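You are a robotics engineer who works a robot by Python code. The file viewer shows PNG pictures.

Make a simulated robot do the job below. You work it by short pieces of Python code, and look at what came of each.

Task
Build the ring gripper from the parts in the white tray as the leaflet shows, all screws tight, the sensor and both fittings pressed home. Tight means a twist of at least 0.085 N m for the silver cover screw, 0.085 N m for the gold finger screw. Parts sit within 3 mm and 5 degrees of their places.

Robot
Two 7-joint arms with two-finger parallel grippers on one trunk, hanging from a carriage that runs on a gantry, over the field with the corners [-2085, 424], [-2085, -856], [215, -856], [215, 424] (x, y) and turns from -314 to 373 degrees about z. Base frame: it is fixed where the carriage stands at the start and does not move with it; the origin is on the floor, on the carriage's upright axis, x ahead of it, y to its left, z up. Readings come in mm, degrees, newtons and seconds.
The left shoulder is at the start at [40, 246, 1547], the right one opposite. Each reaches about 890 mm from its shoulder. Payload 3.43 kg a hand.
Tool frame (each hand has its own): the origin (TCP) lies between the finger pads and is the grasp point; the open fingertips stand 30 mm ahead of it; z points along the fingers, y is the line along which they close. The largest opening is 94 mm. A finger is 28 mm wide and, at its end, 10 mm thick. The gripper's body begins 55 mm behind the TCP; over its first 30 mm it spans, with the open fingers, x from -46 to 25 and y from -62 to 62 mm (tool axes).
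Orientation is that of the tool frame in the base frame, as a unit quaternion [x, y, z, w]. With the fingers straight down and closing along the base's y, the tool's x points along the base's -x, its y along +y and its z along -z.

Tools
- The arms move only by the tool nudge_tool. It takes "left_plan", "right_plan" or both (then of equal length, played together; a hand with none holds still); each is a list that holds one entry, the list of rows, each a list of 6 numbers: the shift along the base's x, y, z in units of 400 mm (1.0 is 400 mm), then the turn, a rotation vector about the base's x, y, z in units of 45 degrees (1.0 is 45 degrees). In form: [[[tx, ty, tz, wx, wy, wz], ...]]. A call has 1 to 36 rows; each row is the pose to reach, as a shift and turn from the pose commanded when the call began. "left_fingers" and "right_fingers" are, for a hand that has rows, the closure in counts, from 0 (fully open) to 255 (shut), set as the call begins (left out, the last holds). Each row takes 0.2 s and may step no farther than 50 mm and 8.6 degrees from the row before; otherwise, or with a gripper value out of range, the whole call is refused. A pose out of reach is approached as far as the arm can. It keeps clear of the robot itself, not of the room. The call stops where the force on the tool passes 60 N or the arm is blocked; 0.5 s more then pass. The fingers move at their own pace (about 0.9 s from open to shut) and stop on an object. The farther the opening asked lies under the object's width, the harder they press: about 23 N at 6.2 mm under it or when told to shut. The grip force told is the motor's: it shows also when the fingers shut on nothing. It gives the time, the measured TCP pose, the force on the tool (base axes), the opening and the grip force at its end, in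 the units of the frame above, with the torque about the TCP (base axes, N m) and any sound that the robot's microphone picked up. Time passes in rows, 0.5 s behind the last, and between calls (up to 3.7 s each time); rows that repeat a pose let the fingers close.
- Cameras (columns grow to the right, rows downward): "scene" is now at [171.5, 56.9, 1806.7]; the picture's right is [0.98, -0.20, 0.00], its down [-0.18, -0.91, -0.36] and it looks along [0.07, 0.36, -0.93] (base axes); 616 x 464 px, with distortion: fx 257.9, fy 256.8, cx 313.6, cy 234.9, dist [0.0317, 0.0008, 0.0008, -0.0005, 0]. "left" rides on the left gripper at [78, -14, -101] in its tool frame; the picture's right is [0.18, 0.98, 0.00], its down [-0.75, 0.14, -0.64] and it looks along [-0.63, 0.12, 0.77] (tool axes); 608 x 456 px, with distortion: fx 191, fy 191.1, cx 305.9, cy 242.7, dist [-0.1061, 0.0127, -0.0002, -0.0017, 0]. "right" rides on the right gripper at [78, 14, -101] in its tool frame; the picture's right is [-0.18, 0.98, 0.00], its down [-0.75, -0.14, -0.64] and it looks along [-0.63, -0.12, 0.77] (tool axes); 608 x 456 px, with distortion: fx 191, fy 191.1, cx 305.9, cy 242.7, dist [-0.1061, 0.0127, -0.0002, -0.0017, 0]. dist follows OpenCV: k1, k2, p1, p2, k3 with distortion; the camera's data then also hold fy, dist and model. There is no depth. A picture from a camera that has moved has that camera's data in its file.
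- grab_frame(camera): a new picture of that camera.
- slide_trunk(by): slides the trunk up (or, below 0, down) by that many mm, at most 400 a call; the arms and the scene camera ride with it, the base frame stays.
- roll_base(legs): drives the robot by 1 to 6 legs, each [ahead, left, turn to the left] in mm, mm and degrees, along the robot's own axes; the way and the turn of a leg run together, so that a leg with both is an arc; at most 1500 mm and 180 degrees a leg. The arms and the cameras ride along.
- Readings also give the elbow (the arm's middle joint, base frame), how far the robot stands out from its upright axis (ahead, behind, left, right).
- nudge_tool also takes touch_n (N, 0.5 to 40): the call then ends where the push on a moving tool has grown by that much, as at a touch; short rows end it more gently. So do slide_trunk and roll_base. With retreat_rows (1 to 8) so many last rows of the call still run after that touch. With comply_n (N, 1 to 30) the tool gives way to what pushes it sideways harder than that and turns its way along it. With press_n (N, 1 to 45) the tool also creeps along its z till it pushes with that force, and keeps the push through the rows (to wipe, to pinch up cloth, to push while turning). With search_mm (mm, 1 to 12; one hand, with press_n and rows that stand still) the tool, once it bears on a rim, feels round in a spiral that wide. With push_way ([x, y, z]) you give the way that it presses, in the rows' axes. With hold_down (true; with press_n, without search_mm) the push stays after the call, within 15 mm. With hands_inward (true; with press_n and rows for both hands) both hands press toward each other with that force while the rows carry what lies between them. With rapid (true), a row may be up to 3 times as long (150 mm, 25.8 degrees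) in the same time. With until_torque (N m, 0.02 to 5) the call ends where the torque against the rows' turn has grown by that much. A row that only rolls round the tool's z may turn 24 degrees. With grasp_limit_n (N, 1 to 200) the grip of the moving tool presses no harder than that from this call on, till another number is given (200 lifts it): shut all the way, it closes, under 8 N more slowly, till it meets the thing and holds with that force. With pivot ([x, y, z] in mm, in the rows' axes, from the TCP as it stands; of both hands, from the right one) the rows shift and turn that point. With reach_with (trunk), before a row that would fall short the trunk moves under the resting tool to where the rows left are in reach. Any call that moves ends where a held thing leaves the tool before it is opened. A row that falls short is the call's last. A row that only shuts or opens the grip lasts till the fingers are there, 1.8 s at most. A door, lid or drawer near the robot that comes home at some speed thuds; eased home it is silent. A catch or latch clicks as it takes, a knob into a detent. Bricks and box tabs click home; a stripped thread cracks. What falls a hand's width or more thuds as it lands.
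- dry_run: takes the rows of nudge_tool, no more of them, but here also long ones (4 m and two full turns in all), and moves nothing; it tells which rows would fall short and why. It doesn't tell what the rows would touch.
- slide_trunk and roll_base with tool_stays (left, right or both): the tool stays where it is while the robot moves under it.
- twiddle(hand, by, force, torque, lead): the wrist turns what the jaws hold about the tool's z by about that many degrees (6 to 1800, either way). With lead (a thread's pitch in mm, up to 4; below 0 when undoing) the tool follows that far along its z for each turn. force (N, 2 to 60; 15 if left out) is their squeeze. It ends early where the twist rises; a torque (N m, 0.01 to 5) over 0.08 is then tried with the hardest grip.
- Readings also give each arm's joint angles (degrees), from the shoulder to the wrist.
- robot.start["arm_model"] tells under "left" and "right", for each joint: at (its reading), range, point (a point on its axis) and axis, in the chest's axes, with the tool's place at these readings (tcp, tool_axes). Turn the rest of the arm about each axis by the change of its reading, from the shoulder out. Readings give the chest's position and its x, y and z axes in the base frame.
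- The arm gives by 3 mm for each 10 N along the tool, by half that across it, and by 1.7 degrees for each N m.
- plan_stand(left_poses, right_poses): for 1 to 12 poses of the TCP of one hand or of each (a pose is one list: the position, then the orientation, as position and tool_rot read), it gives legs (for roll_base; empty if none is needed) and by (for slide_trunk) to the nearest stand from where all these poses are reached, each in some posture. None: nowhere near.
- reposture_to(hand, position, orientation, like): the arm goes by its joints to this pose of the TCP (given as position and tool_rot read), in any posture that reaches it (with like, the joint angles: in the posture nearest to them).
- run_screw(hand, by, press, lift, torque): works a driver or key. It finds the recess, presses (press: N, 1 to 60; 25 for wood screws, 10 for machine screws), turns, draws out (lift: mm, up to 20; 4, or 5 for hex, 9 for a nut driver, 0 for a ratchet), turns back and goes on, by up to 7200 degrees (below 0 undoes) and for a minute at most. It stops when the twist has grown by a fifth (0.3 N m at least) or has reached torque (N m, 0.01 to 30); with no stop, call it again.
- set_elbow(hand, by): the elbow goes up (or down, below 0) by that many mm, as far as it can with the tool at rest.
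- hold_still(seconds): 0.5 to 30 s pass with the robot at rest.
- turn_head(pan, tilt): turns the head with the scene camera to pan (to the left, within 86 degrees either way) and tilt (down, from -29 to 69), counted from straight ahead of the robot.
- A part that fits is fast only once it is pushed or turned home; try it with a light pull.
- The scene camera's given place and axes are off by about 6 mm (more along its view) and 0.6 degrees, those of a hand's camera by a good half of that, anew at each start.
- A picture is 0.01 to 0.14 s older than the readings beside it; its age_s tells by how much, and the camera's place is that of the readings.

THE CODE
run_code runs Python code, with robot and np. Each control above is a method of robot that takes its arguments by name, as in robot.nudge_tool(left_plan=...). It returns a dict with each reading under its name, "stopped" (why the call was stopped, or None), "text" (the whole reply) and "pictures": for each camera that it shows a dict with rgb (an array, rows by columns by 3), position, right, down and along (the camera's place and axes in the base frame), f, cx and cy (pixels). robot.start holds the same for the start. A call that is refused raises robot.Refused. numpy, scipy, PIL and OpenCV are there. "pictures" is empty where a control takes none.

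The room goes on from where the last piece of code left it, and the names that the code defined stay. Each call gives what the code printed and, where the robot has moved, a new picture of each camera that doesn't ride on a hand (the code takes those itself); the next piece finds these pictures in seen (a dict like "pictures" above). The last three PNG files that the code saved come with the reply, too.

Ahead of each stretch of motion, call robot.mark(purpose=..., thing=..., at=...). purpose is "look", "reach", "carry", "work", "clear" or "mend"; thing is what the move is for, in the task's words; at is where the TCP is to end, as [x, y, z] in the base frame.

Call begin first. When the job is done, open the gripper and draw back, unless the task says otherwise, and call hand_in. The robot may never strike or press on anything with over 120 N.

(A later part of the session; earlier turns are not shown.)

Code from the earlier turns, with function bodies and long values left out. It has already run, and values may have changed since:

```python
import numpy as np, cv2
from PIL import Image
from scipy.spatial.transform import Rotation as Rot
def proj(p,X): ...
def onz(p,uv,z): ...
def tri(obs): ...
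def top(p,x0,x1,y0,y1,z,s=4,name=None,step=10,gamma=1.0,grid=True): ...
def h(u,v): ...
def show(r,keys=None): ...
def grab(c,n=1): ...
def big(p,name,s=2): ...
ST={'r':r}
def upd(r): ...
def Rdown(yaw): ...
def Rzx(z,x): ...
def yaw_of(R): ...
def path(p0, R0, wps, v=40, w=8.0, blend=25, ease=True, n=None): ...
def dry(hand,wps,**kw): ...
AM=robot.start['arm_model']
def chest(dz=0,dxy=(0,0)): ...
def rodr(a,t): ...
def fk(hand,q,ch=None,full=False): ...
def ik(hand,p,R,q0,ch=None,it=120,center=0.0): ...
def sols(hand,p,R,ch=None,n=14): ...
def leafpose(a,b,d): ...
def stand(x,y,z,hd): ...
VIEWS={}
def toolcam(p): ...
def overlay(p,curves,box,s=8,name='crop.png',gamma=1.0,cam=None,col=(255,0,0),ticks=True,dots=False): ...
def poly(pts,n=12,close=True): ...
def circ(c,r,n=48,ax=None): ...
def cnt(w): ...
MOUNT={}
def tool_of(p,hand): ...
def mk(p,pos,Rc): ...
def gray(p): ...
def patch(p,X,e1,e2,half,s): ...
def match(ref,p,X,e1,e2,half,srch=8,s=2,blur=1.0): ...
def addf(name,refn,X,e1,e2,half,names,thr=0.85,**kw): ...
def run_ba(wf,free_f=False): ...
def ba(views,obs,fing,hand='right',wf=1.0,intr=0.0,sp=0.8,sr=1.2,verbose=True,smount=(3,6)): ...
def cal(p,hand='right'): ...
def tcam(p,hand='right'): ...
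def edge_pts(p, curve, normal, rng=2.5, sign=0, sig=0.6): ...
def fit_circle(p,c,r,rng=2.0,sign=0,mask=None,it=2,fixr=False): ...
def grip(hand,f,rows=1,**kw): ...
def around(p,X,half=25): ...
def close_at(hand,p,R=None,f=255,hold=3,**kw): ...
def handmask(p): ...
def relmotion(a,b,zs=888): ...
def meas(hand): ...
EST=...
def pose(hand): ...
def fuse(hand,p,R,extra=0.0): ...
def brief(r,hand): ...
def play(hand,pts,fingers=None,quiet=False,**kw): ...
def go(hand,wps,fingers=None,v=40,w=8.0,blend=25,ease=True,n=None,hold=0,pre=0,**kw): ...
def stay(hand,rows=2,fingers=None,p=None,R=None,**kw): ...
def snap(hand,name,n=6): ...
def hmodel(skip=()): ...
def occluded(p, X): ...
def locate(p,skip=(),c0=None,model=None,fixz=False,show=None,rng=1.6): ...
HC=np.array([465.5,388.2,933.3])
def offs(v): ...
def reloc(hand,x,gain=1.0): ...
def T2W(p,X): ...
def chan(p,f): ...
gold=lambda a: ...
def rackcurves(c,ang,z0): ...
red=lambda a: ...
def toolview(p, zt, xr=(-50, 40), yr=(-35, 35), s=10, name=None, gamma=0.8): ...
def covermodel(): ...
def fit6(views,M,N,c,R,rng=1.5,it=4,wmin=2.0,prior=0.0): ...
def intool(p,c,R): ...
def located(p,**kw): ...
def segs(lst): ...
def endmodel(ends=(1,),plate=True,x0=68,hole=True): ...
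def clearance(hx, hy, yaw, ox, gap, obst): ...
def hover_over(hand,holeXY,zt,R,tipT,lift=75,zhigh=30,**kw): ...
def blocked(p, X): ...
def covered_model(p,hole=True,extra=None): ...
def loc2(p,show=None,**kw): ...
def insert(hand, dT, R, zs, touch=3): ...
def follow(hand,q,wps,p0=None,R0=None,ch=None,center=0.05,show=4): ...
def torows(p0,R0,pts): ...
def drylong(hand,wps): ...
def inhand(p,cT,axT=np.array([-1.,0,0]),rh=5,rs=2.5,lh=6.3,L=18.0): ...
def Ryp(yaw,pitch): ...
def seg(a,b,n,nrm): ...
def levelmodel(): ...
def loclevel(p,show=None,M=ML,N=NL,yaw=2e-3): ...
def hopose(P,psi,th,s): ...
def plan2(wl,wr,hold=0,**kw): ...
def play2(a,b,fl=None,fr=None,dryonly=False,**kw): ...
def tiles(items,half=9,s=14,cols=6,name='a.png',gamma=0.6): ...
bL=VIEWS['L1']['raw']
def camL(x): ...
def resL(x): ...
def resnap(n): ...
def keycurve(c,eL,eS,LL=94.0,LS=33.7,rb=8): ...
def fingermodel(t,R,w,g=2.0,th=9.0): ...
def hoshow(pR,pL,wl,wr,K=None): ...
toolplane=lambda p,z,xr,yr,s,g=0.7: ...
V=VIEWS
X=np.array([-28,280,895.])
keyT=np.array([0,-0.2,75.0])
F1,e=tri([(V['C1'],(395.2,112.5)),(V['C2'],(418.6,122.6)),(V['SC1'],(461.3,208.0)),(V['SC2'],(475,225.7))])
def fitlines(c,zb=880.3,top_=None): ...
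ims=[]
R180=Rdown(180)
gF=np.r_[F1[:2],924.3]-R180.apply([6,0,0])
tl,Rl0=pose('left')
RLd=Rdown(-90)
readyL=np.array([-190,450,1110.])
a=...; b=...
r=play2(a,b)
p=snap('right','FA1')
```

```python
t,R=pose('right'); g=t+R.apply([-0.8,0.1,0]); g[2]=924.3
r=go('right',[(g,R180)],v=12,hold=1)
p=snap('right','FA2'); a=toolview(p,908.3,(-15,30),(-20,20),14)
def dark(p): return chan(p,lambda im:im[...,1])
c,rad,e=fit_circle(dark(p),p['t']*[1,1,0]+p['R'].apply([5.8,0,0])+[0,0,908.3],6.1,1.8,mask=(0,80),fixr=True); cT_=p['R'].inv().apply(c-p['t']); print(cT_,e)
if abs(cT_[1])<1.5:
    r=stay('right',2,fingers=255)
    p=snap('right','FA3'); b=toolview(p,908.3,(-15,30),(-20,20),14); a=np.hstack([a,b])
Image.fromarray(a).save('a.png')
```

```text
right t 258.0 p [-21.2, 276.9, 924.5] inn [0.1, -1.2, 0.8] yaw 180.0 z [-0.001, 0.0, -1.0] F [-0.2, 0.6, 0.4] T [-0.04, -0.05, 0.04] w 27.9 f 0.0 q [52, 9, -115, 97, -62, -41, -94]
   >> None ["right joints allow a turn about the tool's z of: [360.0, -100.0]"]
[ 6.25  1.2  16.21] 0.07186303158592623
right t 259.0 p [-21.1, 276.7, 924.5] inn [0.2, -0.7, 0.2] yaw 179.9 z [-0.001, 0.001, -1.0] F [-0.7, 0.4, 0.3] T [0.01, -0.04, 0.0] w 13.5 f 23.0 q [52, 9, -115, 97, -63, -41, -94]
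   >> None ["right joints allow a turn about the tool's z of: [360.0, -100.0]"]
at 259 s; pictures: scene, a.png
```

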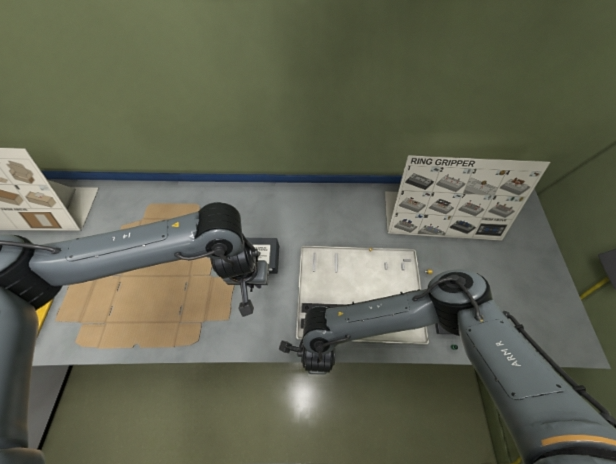

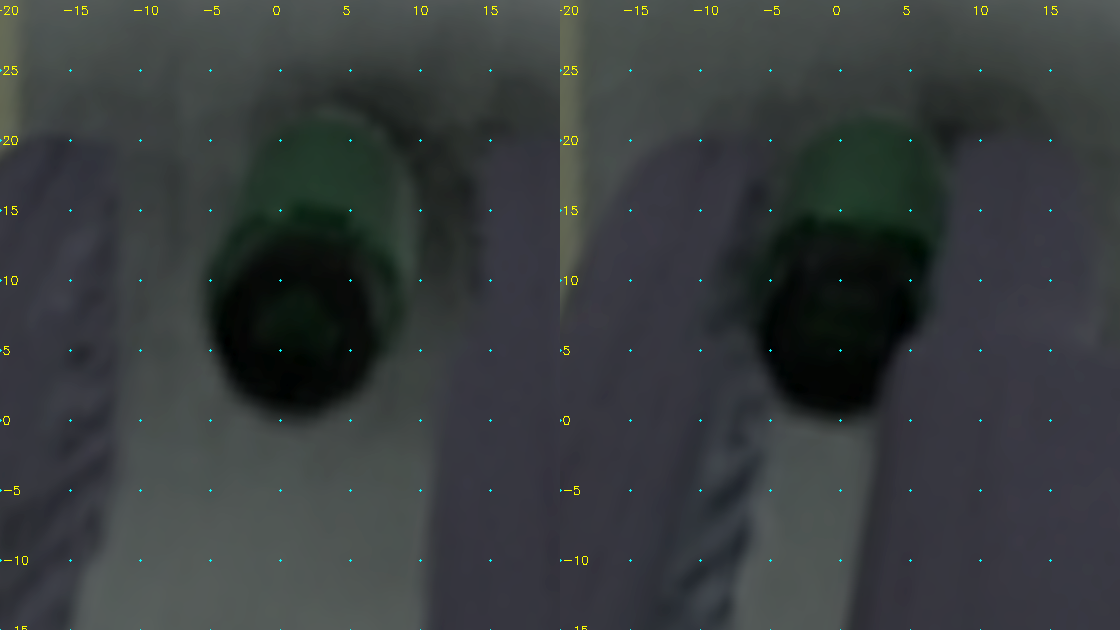

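```python
fitT=np.array([6.0,0,44.2])
ql=np.array(ST['r']['left_joint angles'],float); limL=np.array(AM['left']['range'])[:6]
Lp=[HC+[-54,19,16+80],HC+[-54,-19,16+80],HC+[54,19,16+80],HC+[54,-19,16+80],HC+[33,0,35+80]]
out=[]
for sx,sy in ((210,40),(210,100),(210,160),(210,220),(150,100),(150,200)):
    for hd in (15,25,35,45,55):
        for z in (1511,1580):
            ch=stand(sx,sy,z,hd); ml=[]
            for P in Lp:
                q,e,m=ik('left',P,Rdown(hd+90),[50,20,-90,90,-60,-20,0],ch,it=40,center=0.3)
                ml.append(-e if e>0.5 else np.min(np.minimum(q[:6]-limL[:,0],limL[:,1]-q[:6])))
            out.append((min(ml),sx,sy,hd,z,np.round(ml),q.round(0)))
out.sort(key=lambda a:-a[0])
for o in out[:25]: print(o[1:])
print([o[1:] for o in out if o[4]==1511][:6])
```

```text
(210, 40, 15, 1580, array([27., 25., 22., 21., 21.]), array([ 53.,  50., -91., 100., -63., -28.,  44.]))
(210, 100, 15, 1580, array([23., 21., 20., 19., 19.]), array([ 55.,  43., -95., 102., -65., -30.,  54.]))
(210, 40, 25, 1580, array([22., 21., 20., 19., 19.]), array([ 59.,  37., -96.,  92., -65., -25.,  50.]))
(150, 100, 15, 1580, array([21., 20., 20., 19., 19.]), array([ 60.,  36., -96.,  91., -65., -25.,  51.]))
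(210, 100, 25, 1580, array([20., 19., 19., 18., 18.]), array([ 60.,  31., -99.,  94., -66., -27.,  60.]))
(210, 160, 15, 1580, array([20., 18., 19., 18., 18.]), array([  58.,   34., -100.,  102.,  -66.,  -32.,   64.]))
(210, 40, 35, 1580, array([20., 19., 18., 17., 18.]), array([ 62.,  24., -98.,  82., -66., -22.,  55.]))
(150, 100, 25, 1580, array([19., 18., 18., 17., 17.]), array([ 63.,  23., -98.,  81., -67., -22.,  55.]))
(150, 200, 15, 1580, array([18., 17., 18., 17., 17.]), array([  62.,   23., -101.,   90.,  -67.,  -26.,   65.]))
(210, 160, 25, 1580, array([18., 17., 18., 17., 17.]), array([  61.,   23., -103.,   95.,  -67.,  -28.,   69.]))
(210, 100, 35, 1580, array([18., 17., 17., 16., 17.]), array([  63.,   19., -101.,   85.,  -67.,  -24.,   64.]))
(210, 40, 35, 1511, array([17., 16., 17., 16., 16.]), array([  76.,   26., -107.,   94.,  -68.,  -14.,   67.]))
(150, 100, 25, 1511, array([16., 16., 17., 16., 16.]), array([  76.,   25., -107.,   93.,  -68.,  -13.,   67.]))
(210, 40, 25, 1511, array([17., 16., 17., 17., 16.]), array([  74.,   39., -105.,  103.,  -68.,  -18.,   62.]))
(210, 40, 15, 1511, array([19., 17., 17., 17., 16.]), array([  68.,   53., -100.,  111.,  -68.,  -22.,   55.]))
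(150, 100, 15, 1511, array([16., 16., 17., 17., 16.]), array([  74.,   38., -105.,  102.,  -68.,  -17.,   62.]))
(210, 100, 35, 1511, array([16., 16., 16., 16., 16.]), array([  77.,   19., -109.,   97.,  -68.,  -15.,   77.]))
(150, 200, 25, 1511, array([16., 15., 16., 15., 16.]), array([  77.,   11., -110.,   93.,  -68.,  -14.,   81.]))
(210, 220, 15, 1580, array([17., 15., 17., 17., 16.]), array([  60.,   24., -104.,  101.,  -68.,  -31.,   73.]))
(150, 200, 15, 1511, array([15., 15., 17., 16., 16.]), array([  76.,   23., -110.,  102.,  -68.,  -17.,   77.]))
(210, 40, 45, 1580, array([18., 17., 16., 15., 16.]), array([ 63.,  11., -98.,  71., -68., -21.,  57.]))
(210, 40, 45, 1511, array([17., 16., 15., 15., 16.]), array([  77.,   13., -108.,   83.,  -68.,  -10.,   71.]))
(210, 100, 25, 1511, array([16., 15., 17., 17., 16.]), array([  75.,   32., -108.,  105.,  -68.,  -19.,   72.]))
(210, 100, 15, 1511, array([16., 15., 17., 16., 16.]), array([  71.,   44., -105.,  113.,  -68.,  -23.,   66.]))
(210, 160, 35, 1511, array([16., 15., 16., 15., 16.]), array([  77.,   11., -111.,   98.,  -68.,  -16.,   86.]))
[(210, 40, 35, 1511, array([17., 16., 17., 16., 16.]), array([  76.,   26., -107.,   94.,  -68.,  -14.,   67.])), (150, 100, 25, 1511, array([16., 16., 17., 16., 16.]), array([  76.,   25., -107.,   93.,  -68.,  -13.,   67.])), (210, 40, 25, 1511, array([17., 16., 17., 17., 16.]), array([  74.,   39., -105.,  103.,  -68.,  -18.,   62.])), (210, 40, 15, 1511, array([19., 17., 17., 17., 16.]), array([  68.,   53., -100.,  111.,  -68.,  -22.,   55.])), (150, 100, 15, 1511, array([16., 16., 17., 17., 16.]), array([  74.,   38., -105.,  102.,  -68.,  -17.,   62.])), (210, 100, 35, 1511, array([16., 16., 16., 16., 16.]), array([  77.,   19., -109.,   97.,  -68.,  -15.,   77.]))]
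at 259 s; pictures: none, as the robot has not moved
```

```python
t,R=pose('right'); park=np.array([262,325,1040.])
robot.mark(purpose='carry',thing='green fitting',at=park.tolist())
r=go('right',[(t+[0,0,60],R180),(park,R180)])
def rebase(r):
    upd(r)
    for hand in ('left','right'):
        mp,mR=meas(hand); EST[hand]['p']=mp; EST[hand]['R']=mR; EST[hand]['v']=np.ones(3)*0.5; EST[hand]['vr']=1.0; brief(r,hand)
    print(r['robot x, y, heading'],r['chest position'])
def legto(x_,y_,hd):
    x0,y0,h0=ST['r']['robot x, y, heading']; th=np.radians(hd-h0); a=np.radians(h0)+th/2; D=np.array([x_-x0,y_-y0])/np.sinc(th/2/np.pi)
    return [float(D@[np.cos(a),np.sin(a)]),float(D@[-np.sin(a),np.cos(a)]),float(hd-h0)]
if not r['stopped'] and r['right_grip_width']>12:
    robot.mark(purpose='carry',thing='hex key',at=[409,413,1110])
    lg=legto(205,60,38); print(lg)
    r=robot.roll_base(legs=[lg]); rebase(r)
    p=snap('left','L8'); big(p,'a.png')
```

```text
right t 261.7 p [261.7, 324.5, 1039.2] inn [-1.0, -1.5, -2.2] yaw 180.0 z [0.0, 0.0, -1.0] F [-0.6, -0.1, -0.3] T [0.01, 0.03, 0.01] w 13.5 f 22.9 q [71, 65, -117, 127, -56, -32, -126]
   >> None ["right joints allow a turn about the tool's z of: [300.0, -50.0]"]
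[100.13711305018705, -230.72001925917678, -51.7]
left t 264.5 p [413.1, 411.5, 1109.9] inn [-0.0, 0.6, -0.9] yaw -141.6 z [0.002, -0.001, -1.0] F [1.1, 0.0, -0.1] T [0.02, -0.04, -0.01] w 8.3 f 23.4 q [70, 38, -91, 113, -83, -20, 164]
right t 264.5 p [595.0, -20.9, 1038.8] inn [-1.0, -1.5, -2.2] yaw 128.1 z [0.003, -0.002, -1.0] F [-0.8, -0.1, -0.8] T [0.02, 0.03, 0.03] w 13.5 f 23.4 q [71, 65, -117, 127, -56, -32, -126]
[212.5, 54.8, 38.1] [211.4, 55.5, 1513.1]
at 265 s; pictures: scene, a.png
```

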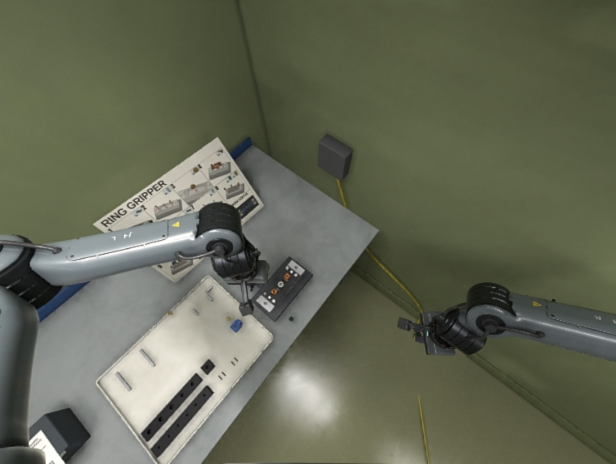

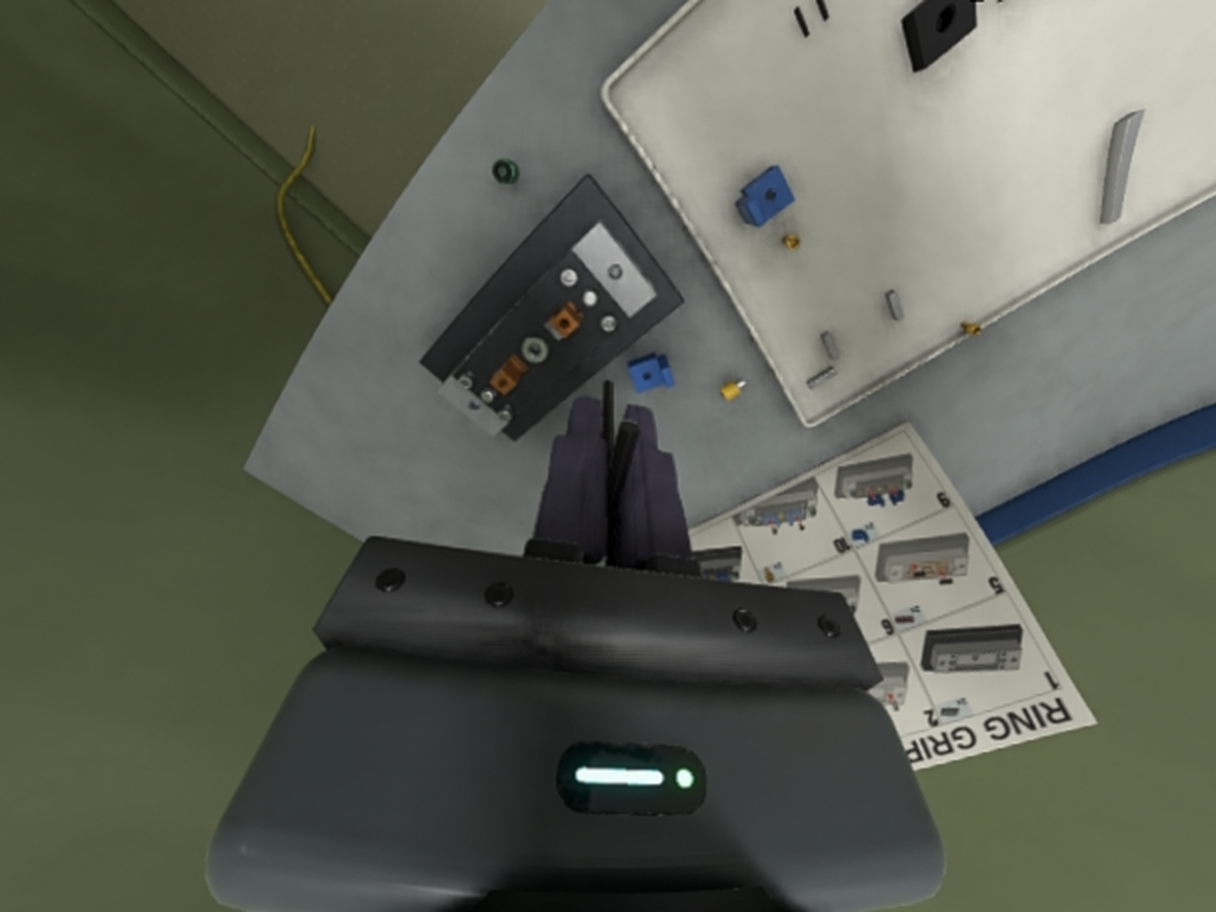

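```python
p=VIEWS['L8']; x=loc2(p)
RD=Rdown(-160)
t,R=pose('left'); gs=x[:3]+[-54,19,16.3+6.5]-RD.apply(keyT); print(gs)
robot.mark(purpose='reach',thing='silver cover screw',at=gs.tolist())
r=go('left',[(gs,RD)],v=30,hold=2)
p=snap('left','L9'); x=loc2(p,'b.png')
def keyshow(p,S,name='a.png',rh=5):
    K=keycurve(p['t']+p['R'].apply(keyT-[0,0,94]),p['R'].apply([0,0,1]),p['R'].apply([1,0,0]))
    tip=p['t']+p['R'].apply(keyT)
    a=overlay(p,[circ(S,rh),circ(S,2.4),circ(tip,2.2)],around(p,S,20),16,None,0.7,dots=True); b=overlay(p,[],around(p,S,20),16,None,0.7)
    Image.fromarray(np.hstack([a,b])).save(name)
    print('screw - tip in tool',p['R'].inv().apply(S-tip))
keyshow(p,x[:3]+[-54,19,16.3])
```

```text
housing [464.85 388.49 933.17   1.42] n 298 med 0.19
[ 410.78  407.68 1030.97]
left t 266.0 p [410.5, 407.5, 1031.0] inn [-0.4, -0.2, 0.1] yaw -160.0 z [0.003, 0.002, -1.0] F [0.1, 0.7, 0.0] T [-0.01, -0.03, 0.01] w 8.3 f 23.0 q [69, 35, -105, 105, -68, -24, 140]
   >> None ["left joints allow a turn about the tool's z of: [330.0, -30.0]"]
housing [465.25 388.16 933.39   0.95] n 191 med 0.11
screw - tip in tool [-0.31 -0.51  6.33]
at 266 s; pictures: scene, b.png, a.png
```

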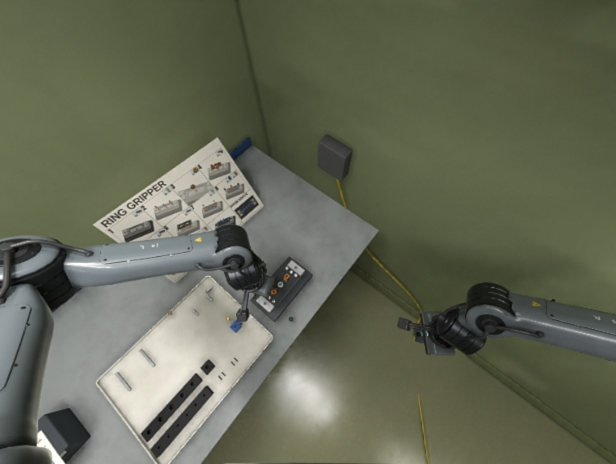

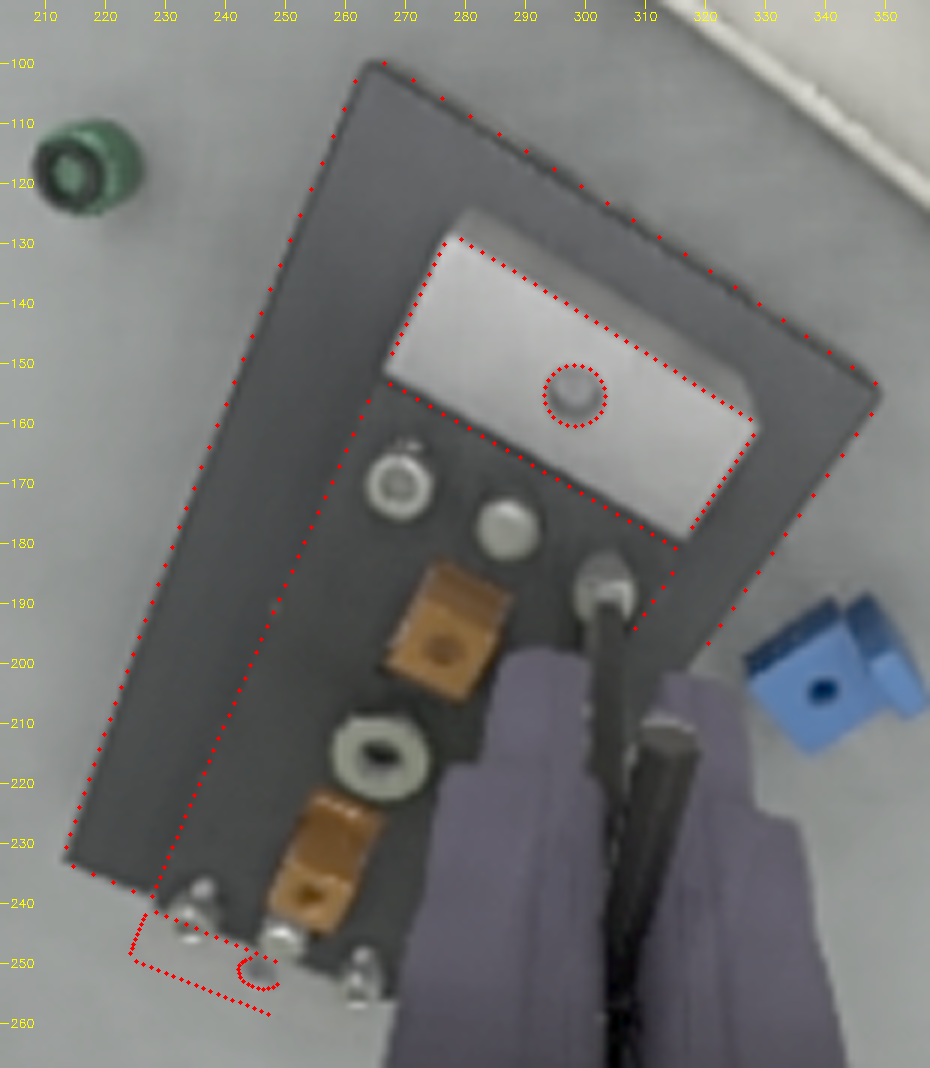

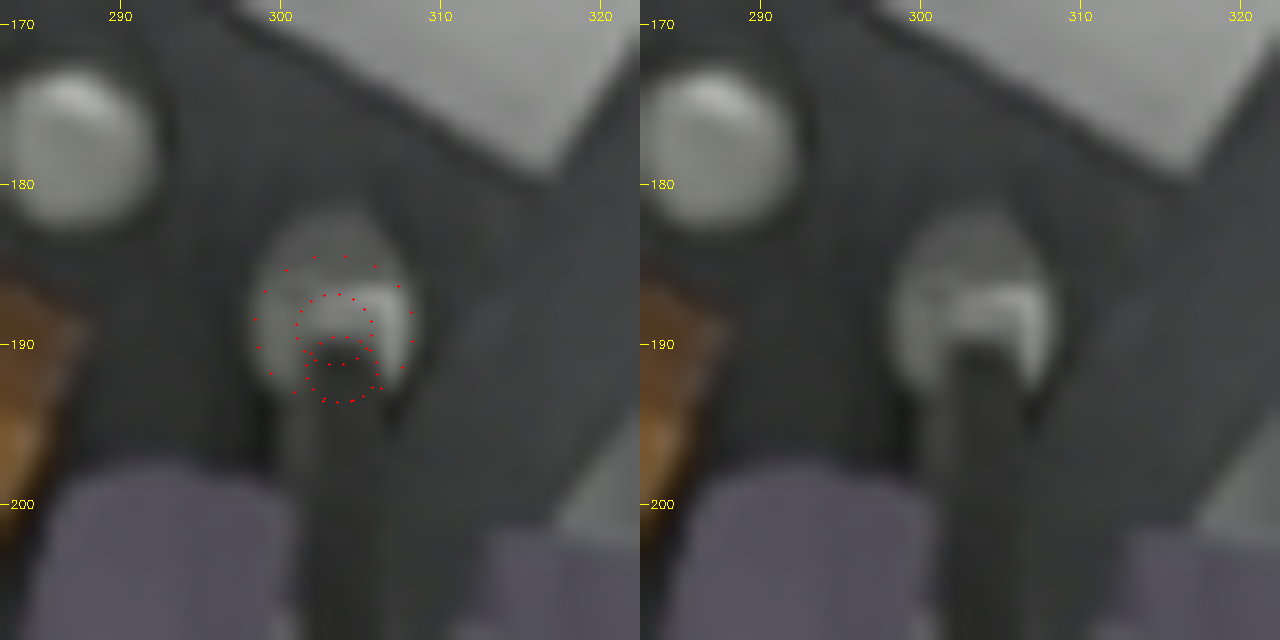

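```python
robot.mark(purpose='work',thing='silver cover screw',at=(pose('left')[0]-[0,0,13]).tolist())
r=robot.run_screw(hand='left',by=2700,press=10,lift=5,torque=0.15)
print(r['text'])
def rehand(r,hand):
    upd(r); mp,mR=meas(hand); EST[hand]['p']=mp; EST[hand]['R']=mR; EST[hand]['v']=np.ones(3)*0.5; EST[hand]['vr']=1.0; brief(r,hand)
rehand(r,'left')
p=snap('left','L10'); big(p,'b.png'); x=loc2(p); keyshow(p,x[:3]+[-54,19,12])
```

```text
t: 316.2
left_position: [410.5, 406.3, 1024.1]
left_tool_rot: [-0.166, 0.986, 0.001, 0.009]
left_wrist_force: [-0.7, -0.1, 5.5]
left_mean force: [-0.62, -0.18, 4.43]
left_torque: [-0.01, 0.09, -0.01]
left_grip_width: 8.3
left_finger_force: 22.9
left_joint angles: [62.4, 36.0, -96.7, 104.1, -71.5, -27.7, 135.7]
left_elbow: [185.9, 569.1, 1374.8]
right_position: [595.1, -20.9, 1038.7]
right_tool_rot: [0.438, 0.899, 0.001, 0.002]
right_wrist_force: [-0.3, 0.3, 0.3]
right_mean force: [0.08, 0.0, 0.06]
right_torque: [0.01, 0.01, -0.04]
right_grip_width: 13.7
right_finger_force: 22.7
right_joint angles: [71.2, 65.4, -117.4, 127.0, -56.2, -32.0, -126.2]
right_elbow: [698.1, -255.7, 1446.4]
trunk travel left (down, up): [-666.0, 115.0]
robot x, y, heading: [212.8, 54.7, 38.1]
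stands out: [466.0, 94.0, 490.0, 619.0]
chest position: [211.7, 55.0, 1513.4]
chest axes: [[0.787, 0.6169, 0.0001], [-0.6169, 0.787, 0.0002], [0.0, -0.0002, 1.0]]
head pan, tilt: [0.1, 66.0]
turned: 0.0
stopped: the bit has found no recess
left t 316.2 p [410.6, 406.4, 1024.7] inn [-0.4, -0.2, 0.1] yaw -161.0 z [0.016, 0.006, -1.0] F [-0.7, -0.1, 5.5] T [-0.01, 0.09, -0.01] w 8.3 f 22.9 q [62, 36, -97, 104, -72, -28, 136]
   >> the bit has found no recess ['turned: 0.0', 'stopped: the bit has found no recess']
housing [465.28 388.37 933.98   1.87] n 191 med 0.09
screw - tip in tool [0.38 0.9  3.71]
at 316 s; pictures: scene, b.png, a.png
```

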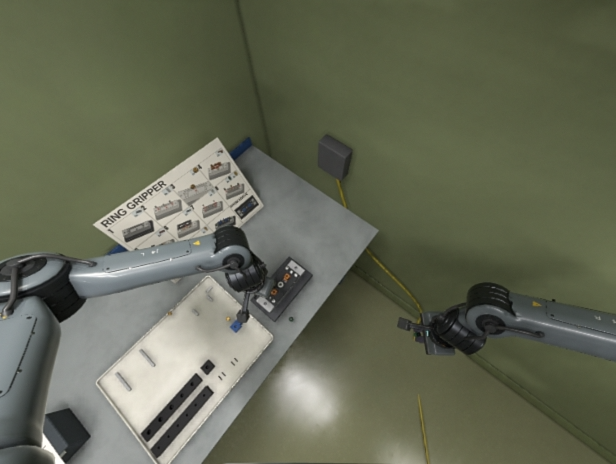

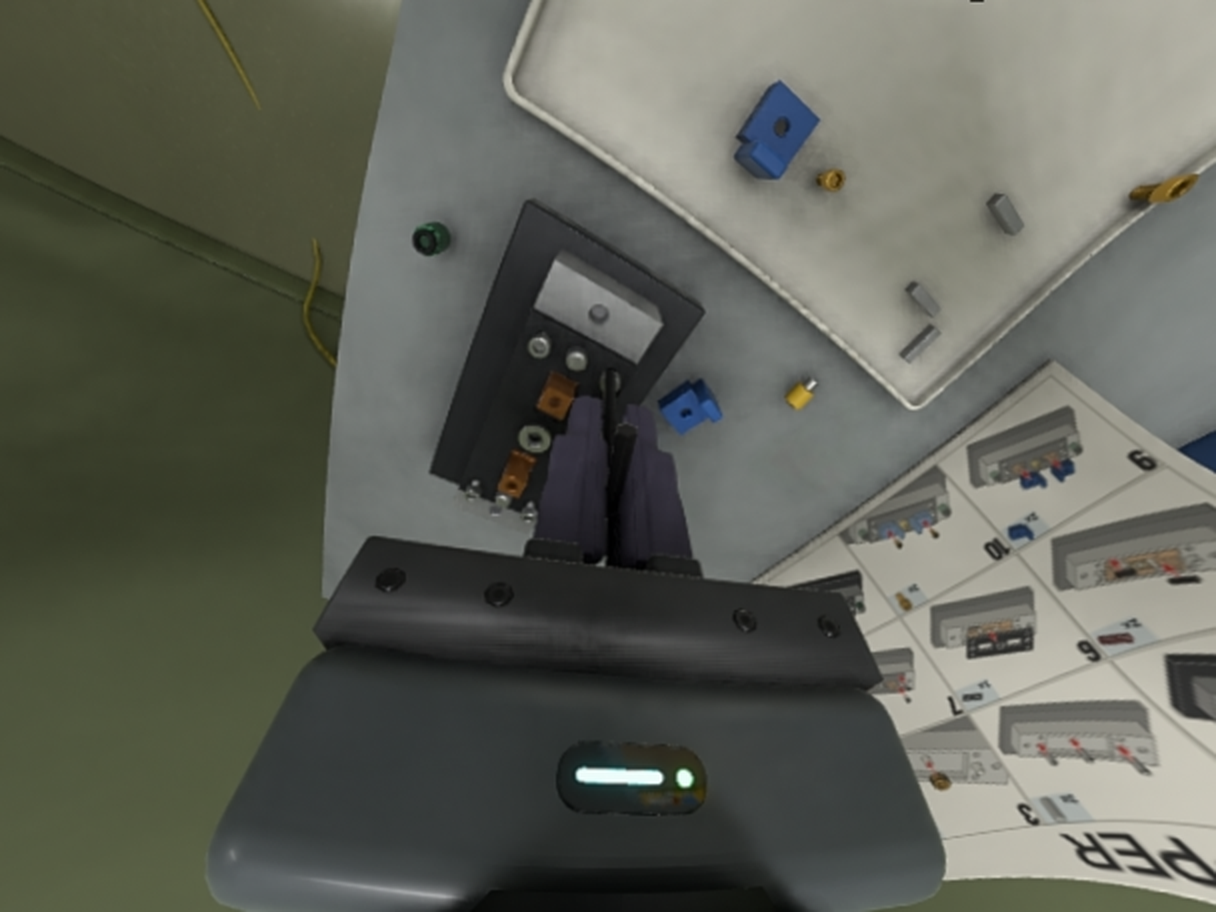

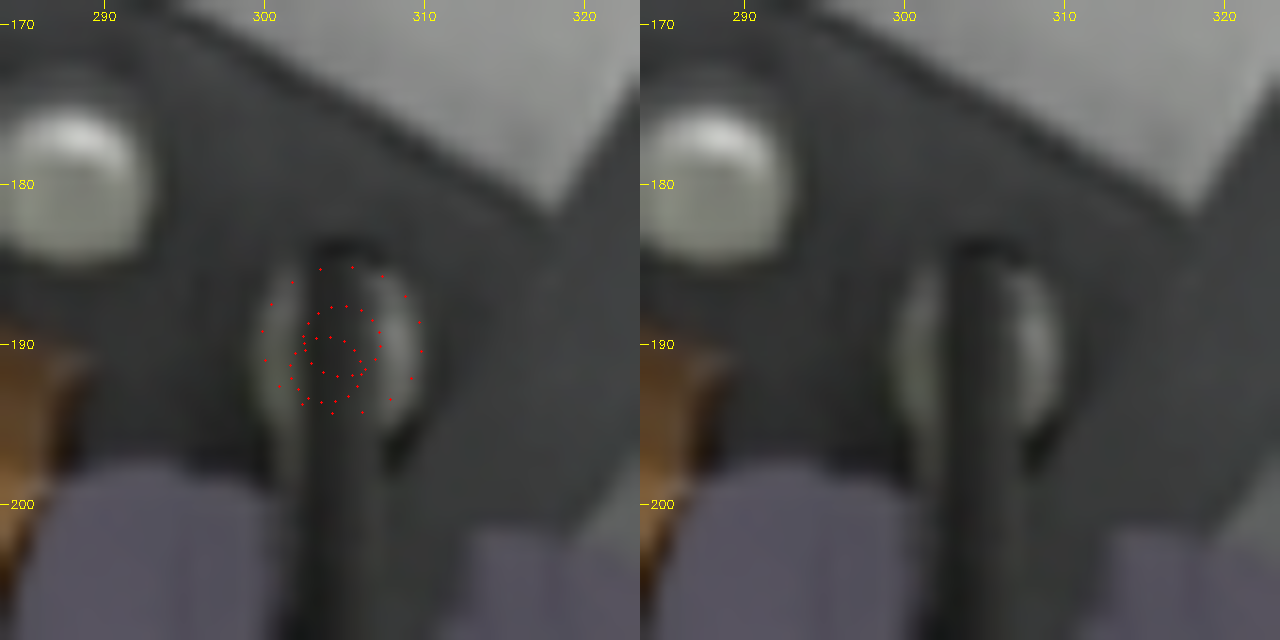

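```python
def keyK(p,tip=None,ang=0.0):
    tip=keyT if tip is None else tip; Rk=p['R']*Rot.from_rotvec([0,np.radians(ang),0]); tp=p['t']+p['R'].apply(tip)
    return keycurve(tp-Rk.apply([0,0,94]),Rk.apply([0,0,1]),Rk.apply([1,0,0]))
ims=[overlay(V[n],[keyK(V[n])],(285,172,330,262),11,None,0.5,dots=True) for n in ('L8','L9','L10')]
Image.fromarray(np.hstack(ims)).save('a.png')
s=robot.grab_frame(camera='scene')['pictures']['scene']; print(s['position'])
pr=snap('right','FA4'); big(pr,'b.png')
```

```text
[ 386.9  192.4 1775.7]
at 316 s; pictures: a.png, b.png
```

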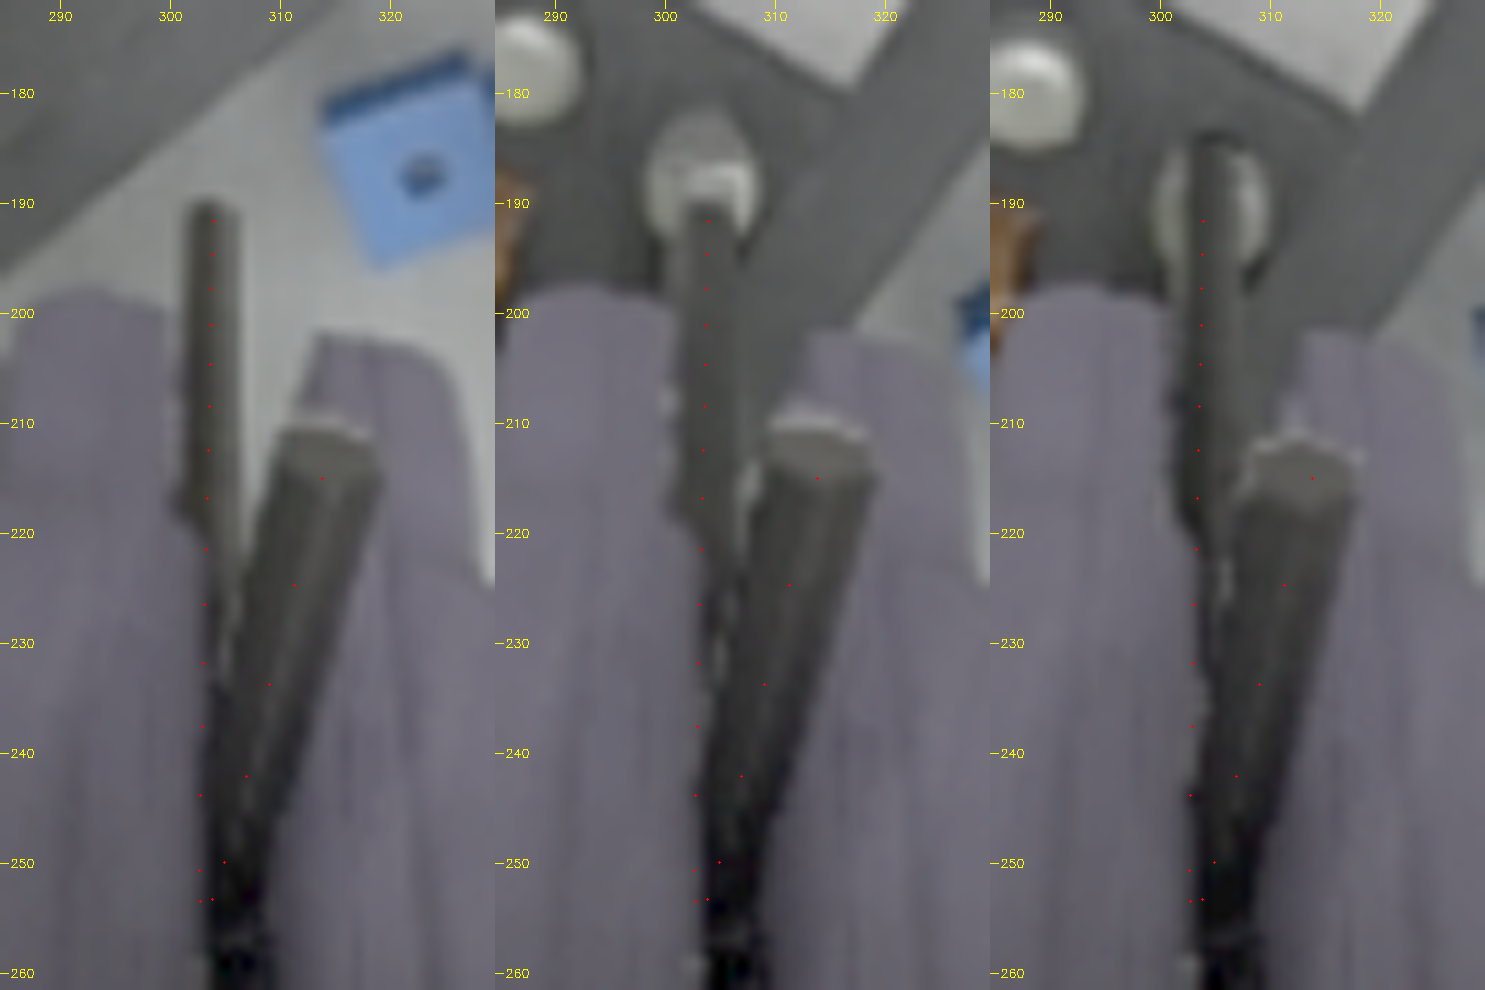

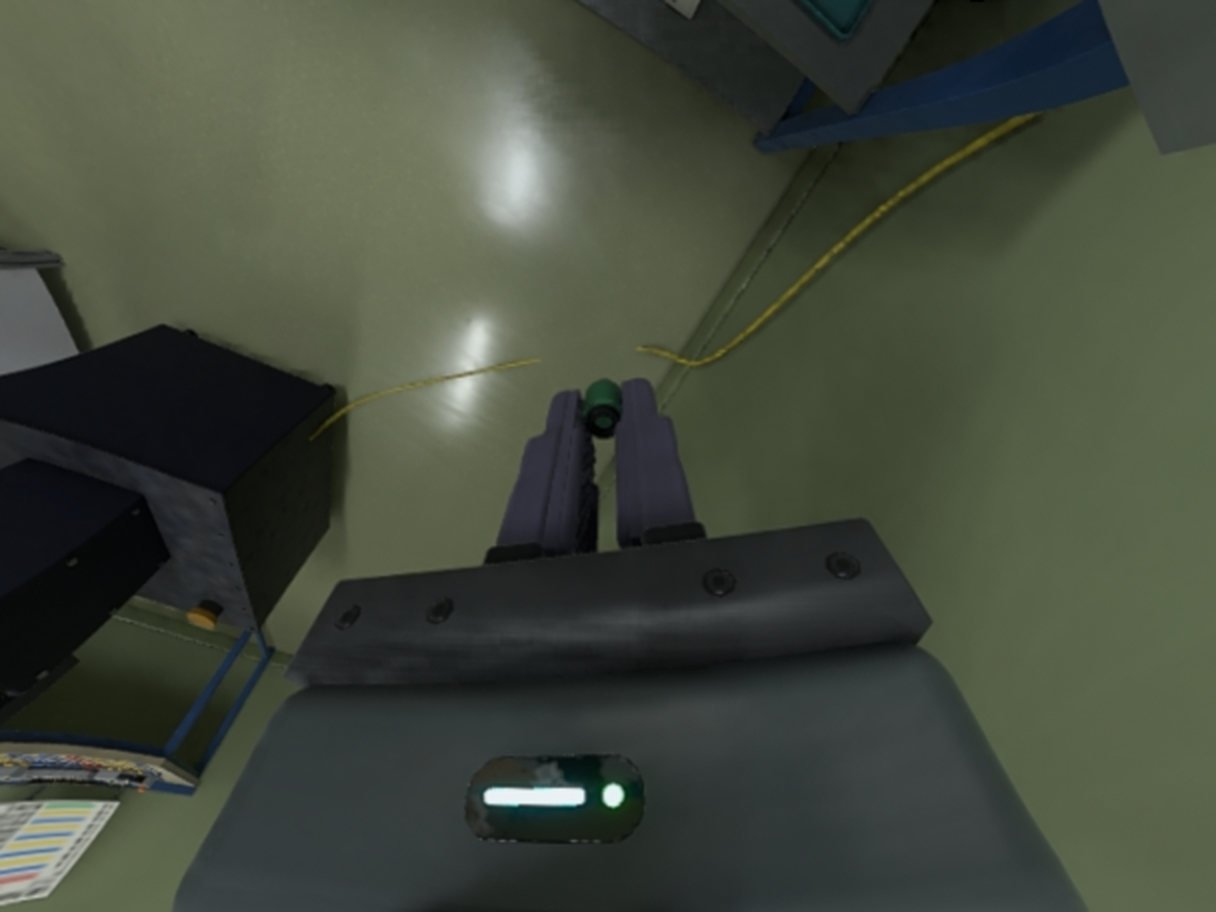

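```python
# key pose in the left hand: turn about y through (3,0,-7), plus a slide along z
def keypose(ang,dz=0.0,dx=0.0):
    Rk=Rot.from_rotvec([0,np.radians(ang),0]); c=np.array([3,0,-7.]); f=lambda P:c+Rk.apply(np.array(P,float)-c)+[dx,0,dz]
    return f([0,-0.2,75]),f([33.7,0,-19]),Rk
cLt=mk(bL,MOUNT['left'][0],MOUNT['left'][1])
for ang in (0,3,4,5):
    tp,se,_=keypose(ang); print(ang,tp,proj(cLt,tp+[2.0,0,0]),proj(cLt,se+[0,0,2.2]))
ims=[]
for n,S in (('SC5',[54,19,16.3]),('SC7',[54,19,16.3]),('SB6',[-54,19,16.3]),('SB5',[-54,19,16.3]),('SC5',[-54,19,16.3]),('L9',[-54,-19,16.3]),('L10',[-54,-19,16.3]),('SC8',[-54,19,16.3])):
    c=HC+S; im=top(V[n],c[0]-10,c[0]+10,c[1]-10,c[1]+10,c[2],s=20,step=5,gamma=1.3,grid=False); cv2.putText(im,n+str(S[:2]),(150,390),0,0.7,(255,0,0),2); ims.append(im[:400,:400])
Image.fromarray(np.vstack([np.hstack(ims[:4]),np.hstack(ims[4:])])).save('a.png')
```

```text
0 [ 0.  -0.2 75. ] [304.27 189.77] [314.87 209.45]
3 [ 4.3  -0.2  75.04] [305.08 185.69] [314.7  212.23]
4 [ 5.73 -0.2  75.01] [305.36 184.33] [314.63 213.2 ]
5 [ 7.16 -0.2  74.95] [305.64 182.97] [314.55 214.18]
at 316 s; pictures: a.png
```

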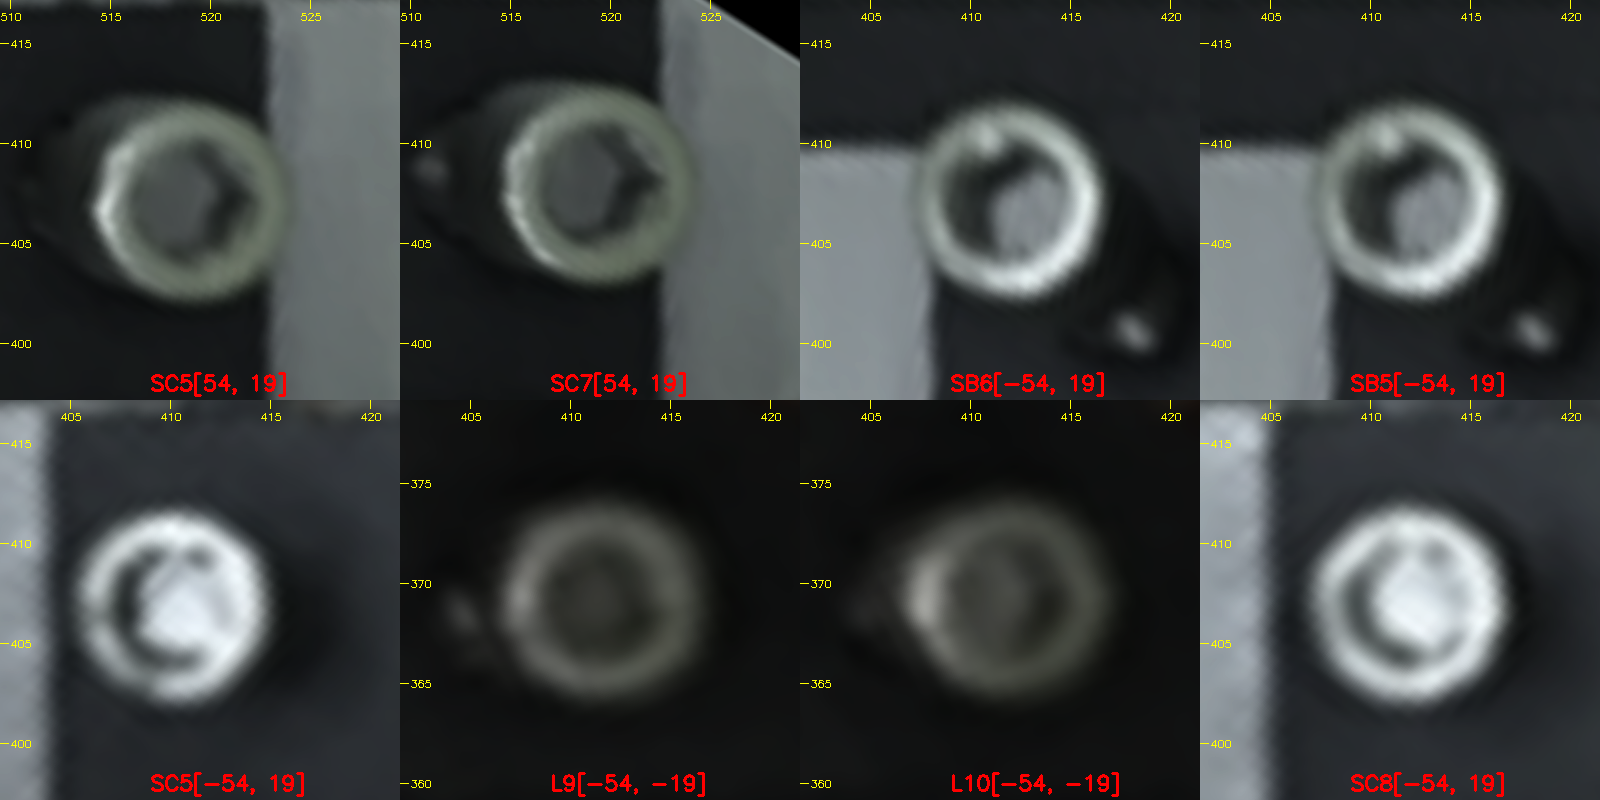

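```python
tp,se,Rk=keypose(4.5); x=loc2(V['L10']); S1=x[:3]+[-54,19,16.3]
t,R=pose('left'); Rt_=Rdown(-160)*Rk.inv()
g=S1+[0,0,2.5+1.3]-Rt_.apply(tp)
robot.mark(purpose='mend',thing='hex key',at=g.tolist())
r=play('left',[(t+[0,0,5],R),((t+g)/2+[0,0,2.5],Rot.concatenate([R,Rt_]).mean()),(g,Rt_),(g,Rt_),(g,Rt_)])
p=snap('left','L11'); x=loc2(p)
def keyshow(p,S,tp=None,name='a.png',rh=5):
    tip=p['t']+p['R'].apply(keyT if tp is None else tp)
    a=overlay(p,[circ(S,rh),circ(tip,2.4)],around(p,S,17),16,None,0.7,dots=True); b=overlay(p,[],around(p,S,17),16,None,0.7)
    Image.fromarray(np.hstack([a,b])).save(name)
    print('screw - tip: world',S-tip,'tool',p['R'].inv().apply(S-tip))
keyshow(p,x[:3]+[-54,19,16.3],tp)
```

```text
housing [465.28 388.37 933.98   1.87] n 191 med 0.09
left t 317.5 p [411.5, 407.0, 1028.3] inn [-0.4, -1.1, -1.7] yaw -160.0 z [0.073, 0.028, -0.997] F [-0.6, 1.3, -1.1] T [0.02, 0.01, 0.01] w 8.3 f 22.6 q [62, 38, -97, 107, -69, -31, 136]
   >> None ["left joints allow a turn about the tool's z of: [320.0, -40.0]"]
housing [465.33 387.99 934.24   0.74] n 193 med 0.10
screw - tip: world [ 0.34  0.25 -2.48] tool [-0.21  0.12  2.51]
at 317 s; pictures: scene, a.png
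```

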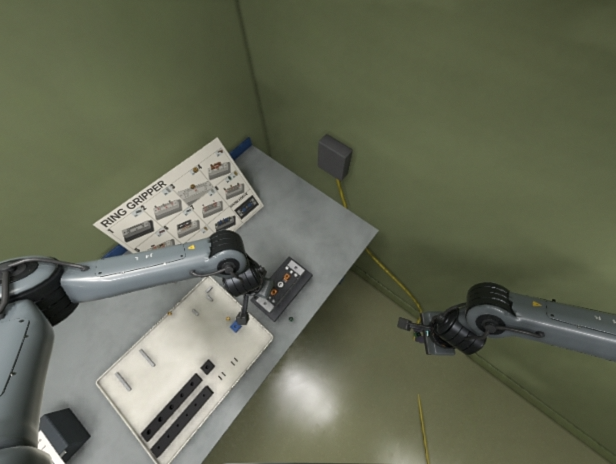

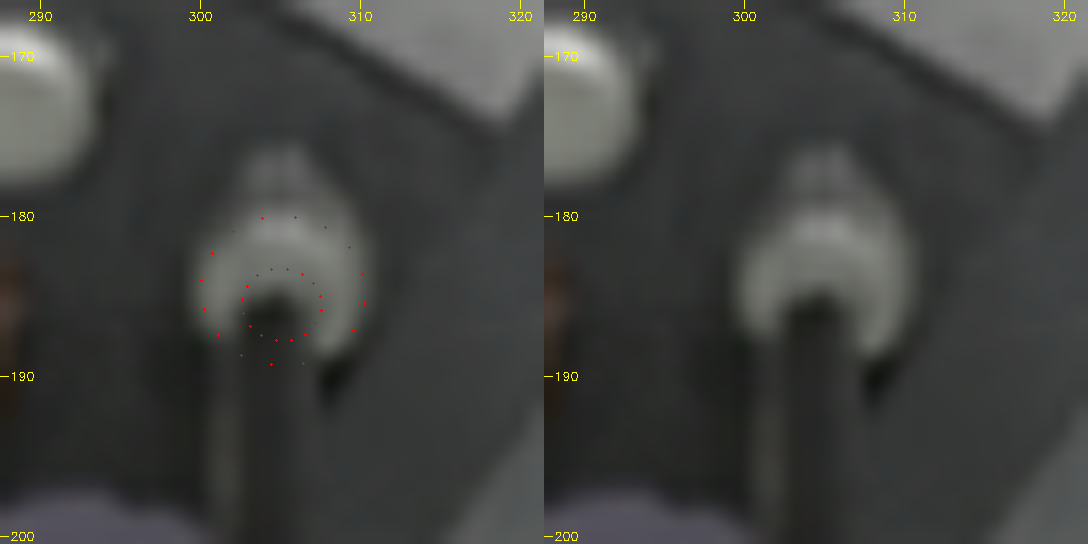

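```python
tp=np.array([5.1,-0.6,75.0])
t,R=pose('left'); d=R.apply([1.1,0.5,0]); d[2]=0
r=play('left',[(t+d-[0,0,z],R) for z in (0.3,1.2,2.2,3.2,4.2,5.2,6.2,6.2)],touch_n=2.5)
p=snap('left','L12'); x=loc2(p); keyshow(p,x[:3]+[-54,19,16.3],tp)
```

```text
left t 319.3 p [410.2, 407.6, 1023.3] inn [-0.3, 1.1, 0.1] yaw -160.0 z [0.073, 0.028, -0.997] F [0.3, 0.0, 0.0] T [-0.01, 0.01, 0.0] w 8.3 f 23.5 q [61, 38, -97, 106, -69, -32, 135]
   >> stopped in row 7 (left hand): the force on the tool changed by as much as was asked; the commanded pose now lies on the row's line, as far along as the tool got ["left joints allow a turn about the tool's z of: [320.0, -40.0]", "stopped in row 7 (left hand): the force on the tool changed by as much as was asked; the commanded pose now lies on the row's line, as far along as the tool got"]
housing [465.22 387.72 933.29   0.63] n 189 med 0.09
screw - tip: world [ 0.1  -0.68  1.46] tool [ 0.02 -0.67 -1.47]
at 319 s; pictures: scene, a.png
```

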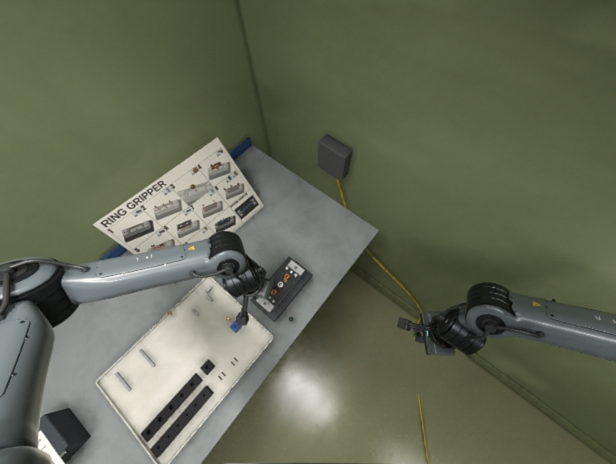

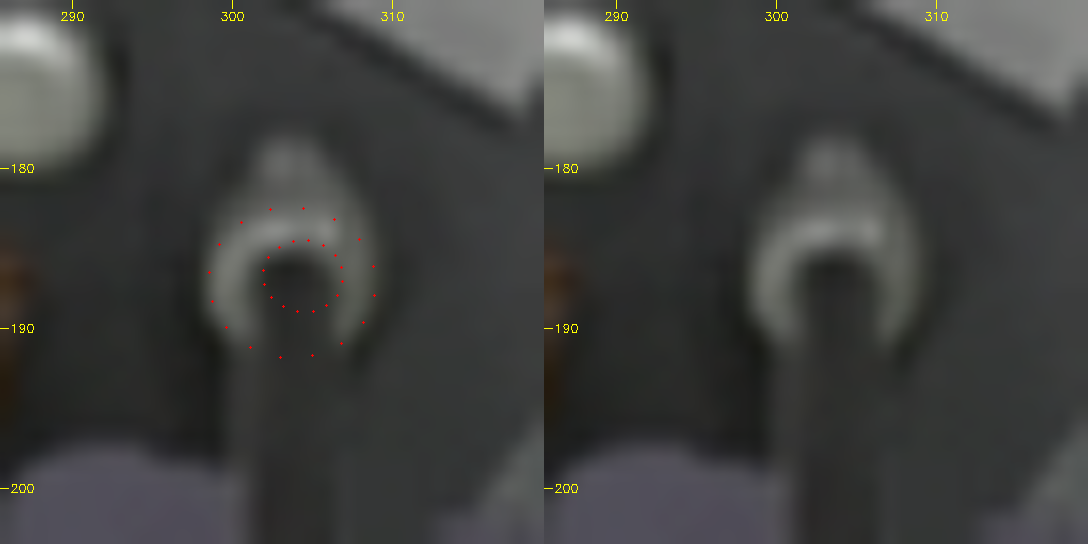

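```python
S1=x[:3]+[-54,19,16.3]; t,R=pose('left'); Rv=Rdown(-160)
g=S1-[0,0,2.0]-Rv.apply([-0.8,-0.6,75.0]); print(g-t)
pts=path(t,R,[(g,Rv)],n=4,ease=False)
r=play('left',pts+[pts[-1]]*2,press_n=4)
print(r.get('left_mean force'))
p=snap('left','L13'); x=loc2(p); keyshow(p,x[:3]+[-54,19,16.3],np.array([0,-0.6,75]))
```

```text
[ 0.04 -0.59 -0.71]
left t 320.8 p [410.1, 407.3, 1020.1] inn [-0.3, 1.0, -2.5] yaw -160.1 z [-0.001, 0.0, -1.0] F [-1.2, -0.4, 6.5] T [-0.02, 0.04, 0.01] w 8.3 f 23.3 q [62, 36, -96, 103, -72, -27, 136]
   >> None ["left joints allow a turn about the tool's z of: [320.0, -40.0]"]
[-0.08, 0.14, 3.56]
housing [464.88 388.03 931.44   2.69] n 188 med 0.10
screw - tip: world [0.63 0.29 2.65] tool [-0.69  0.05 -2.65]
at 321 s; pictures: scene, a.png
```

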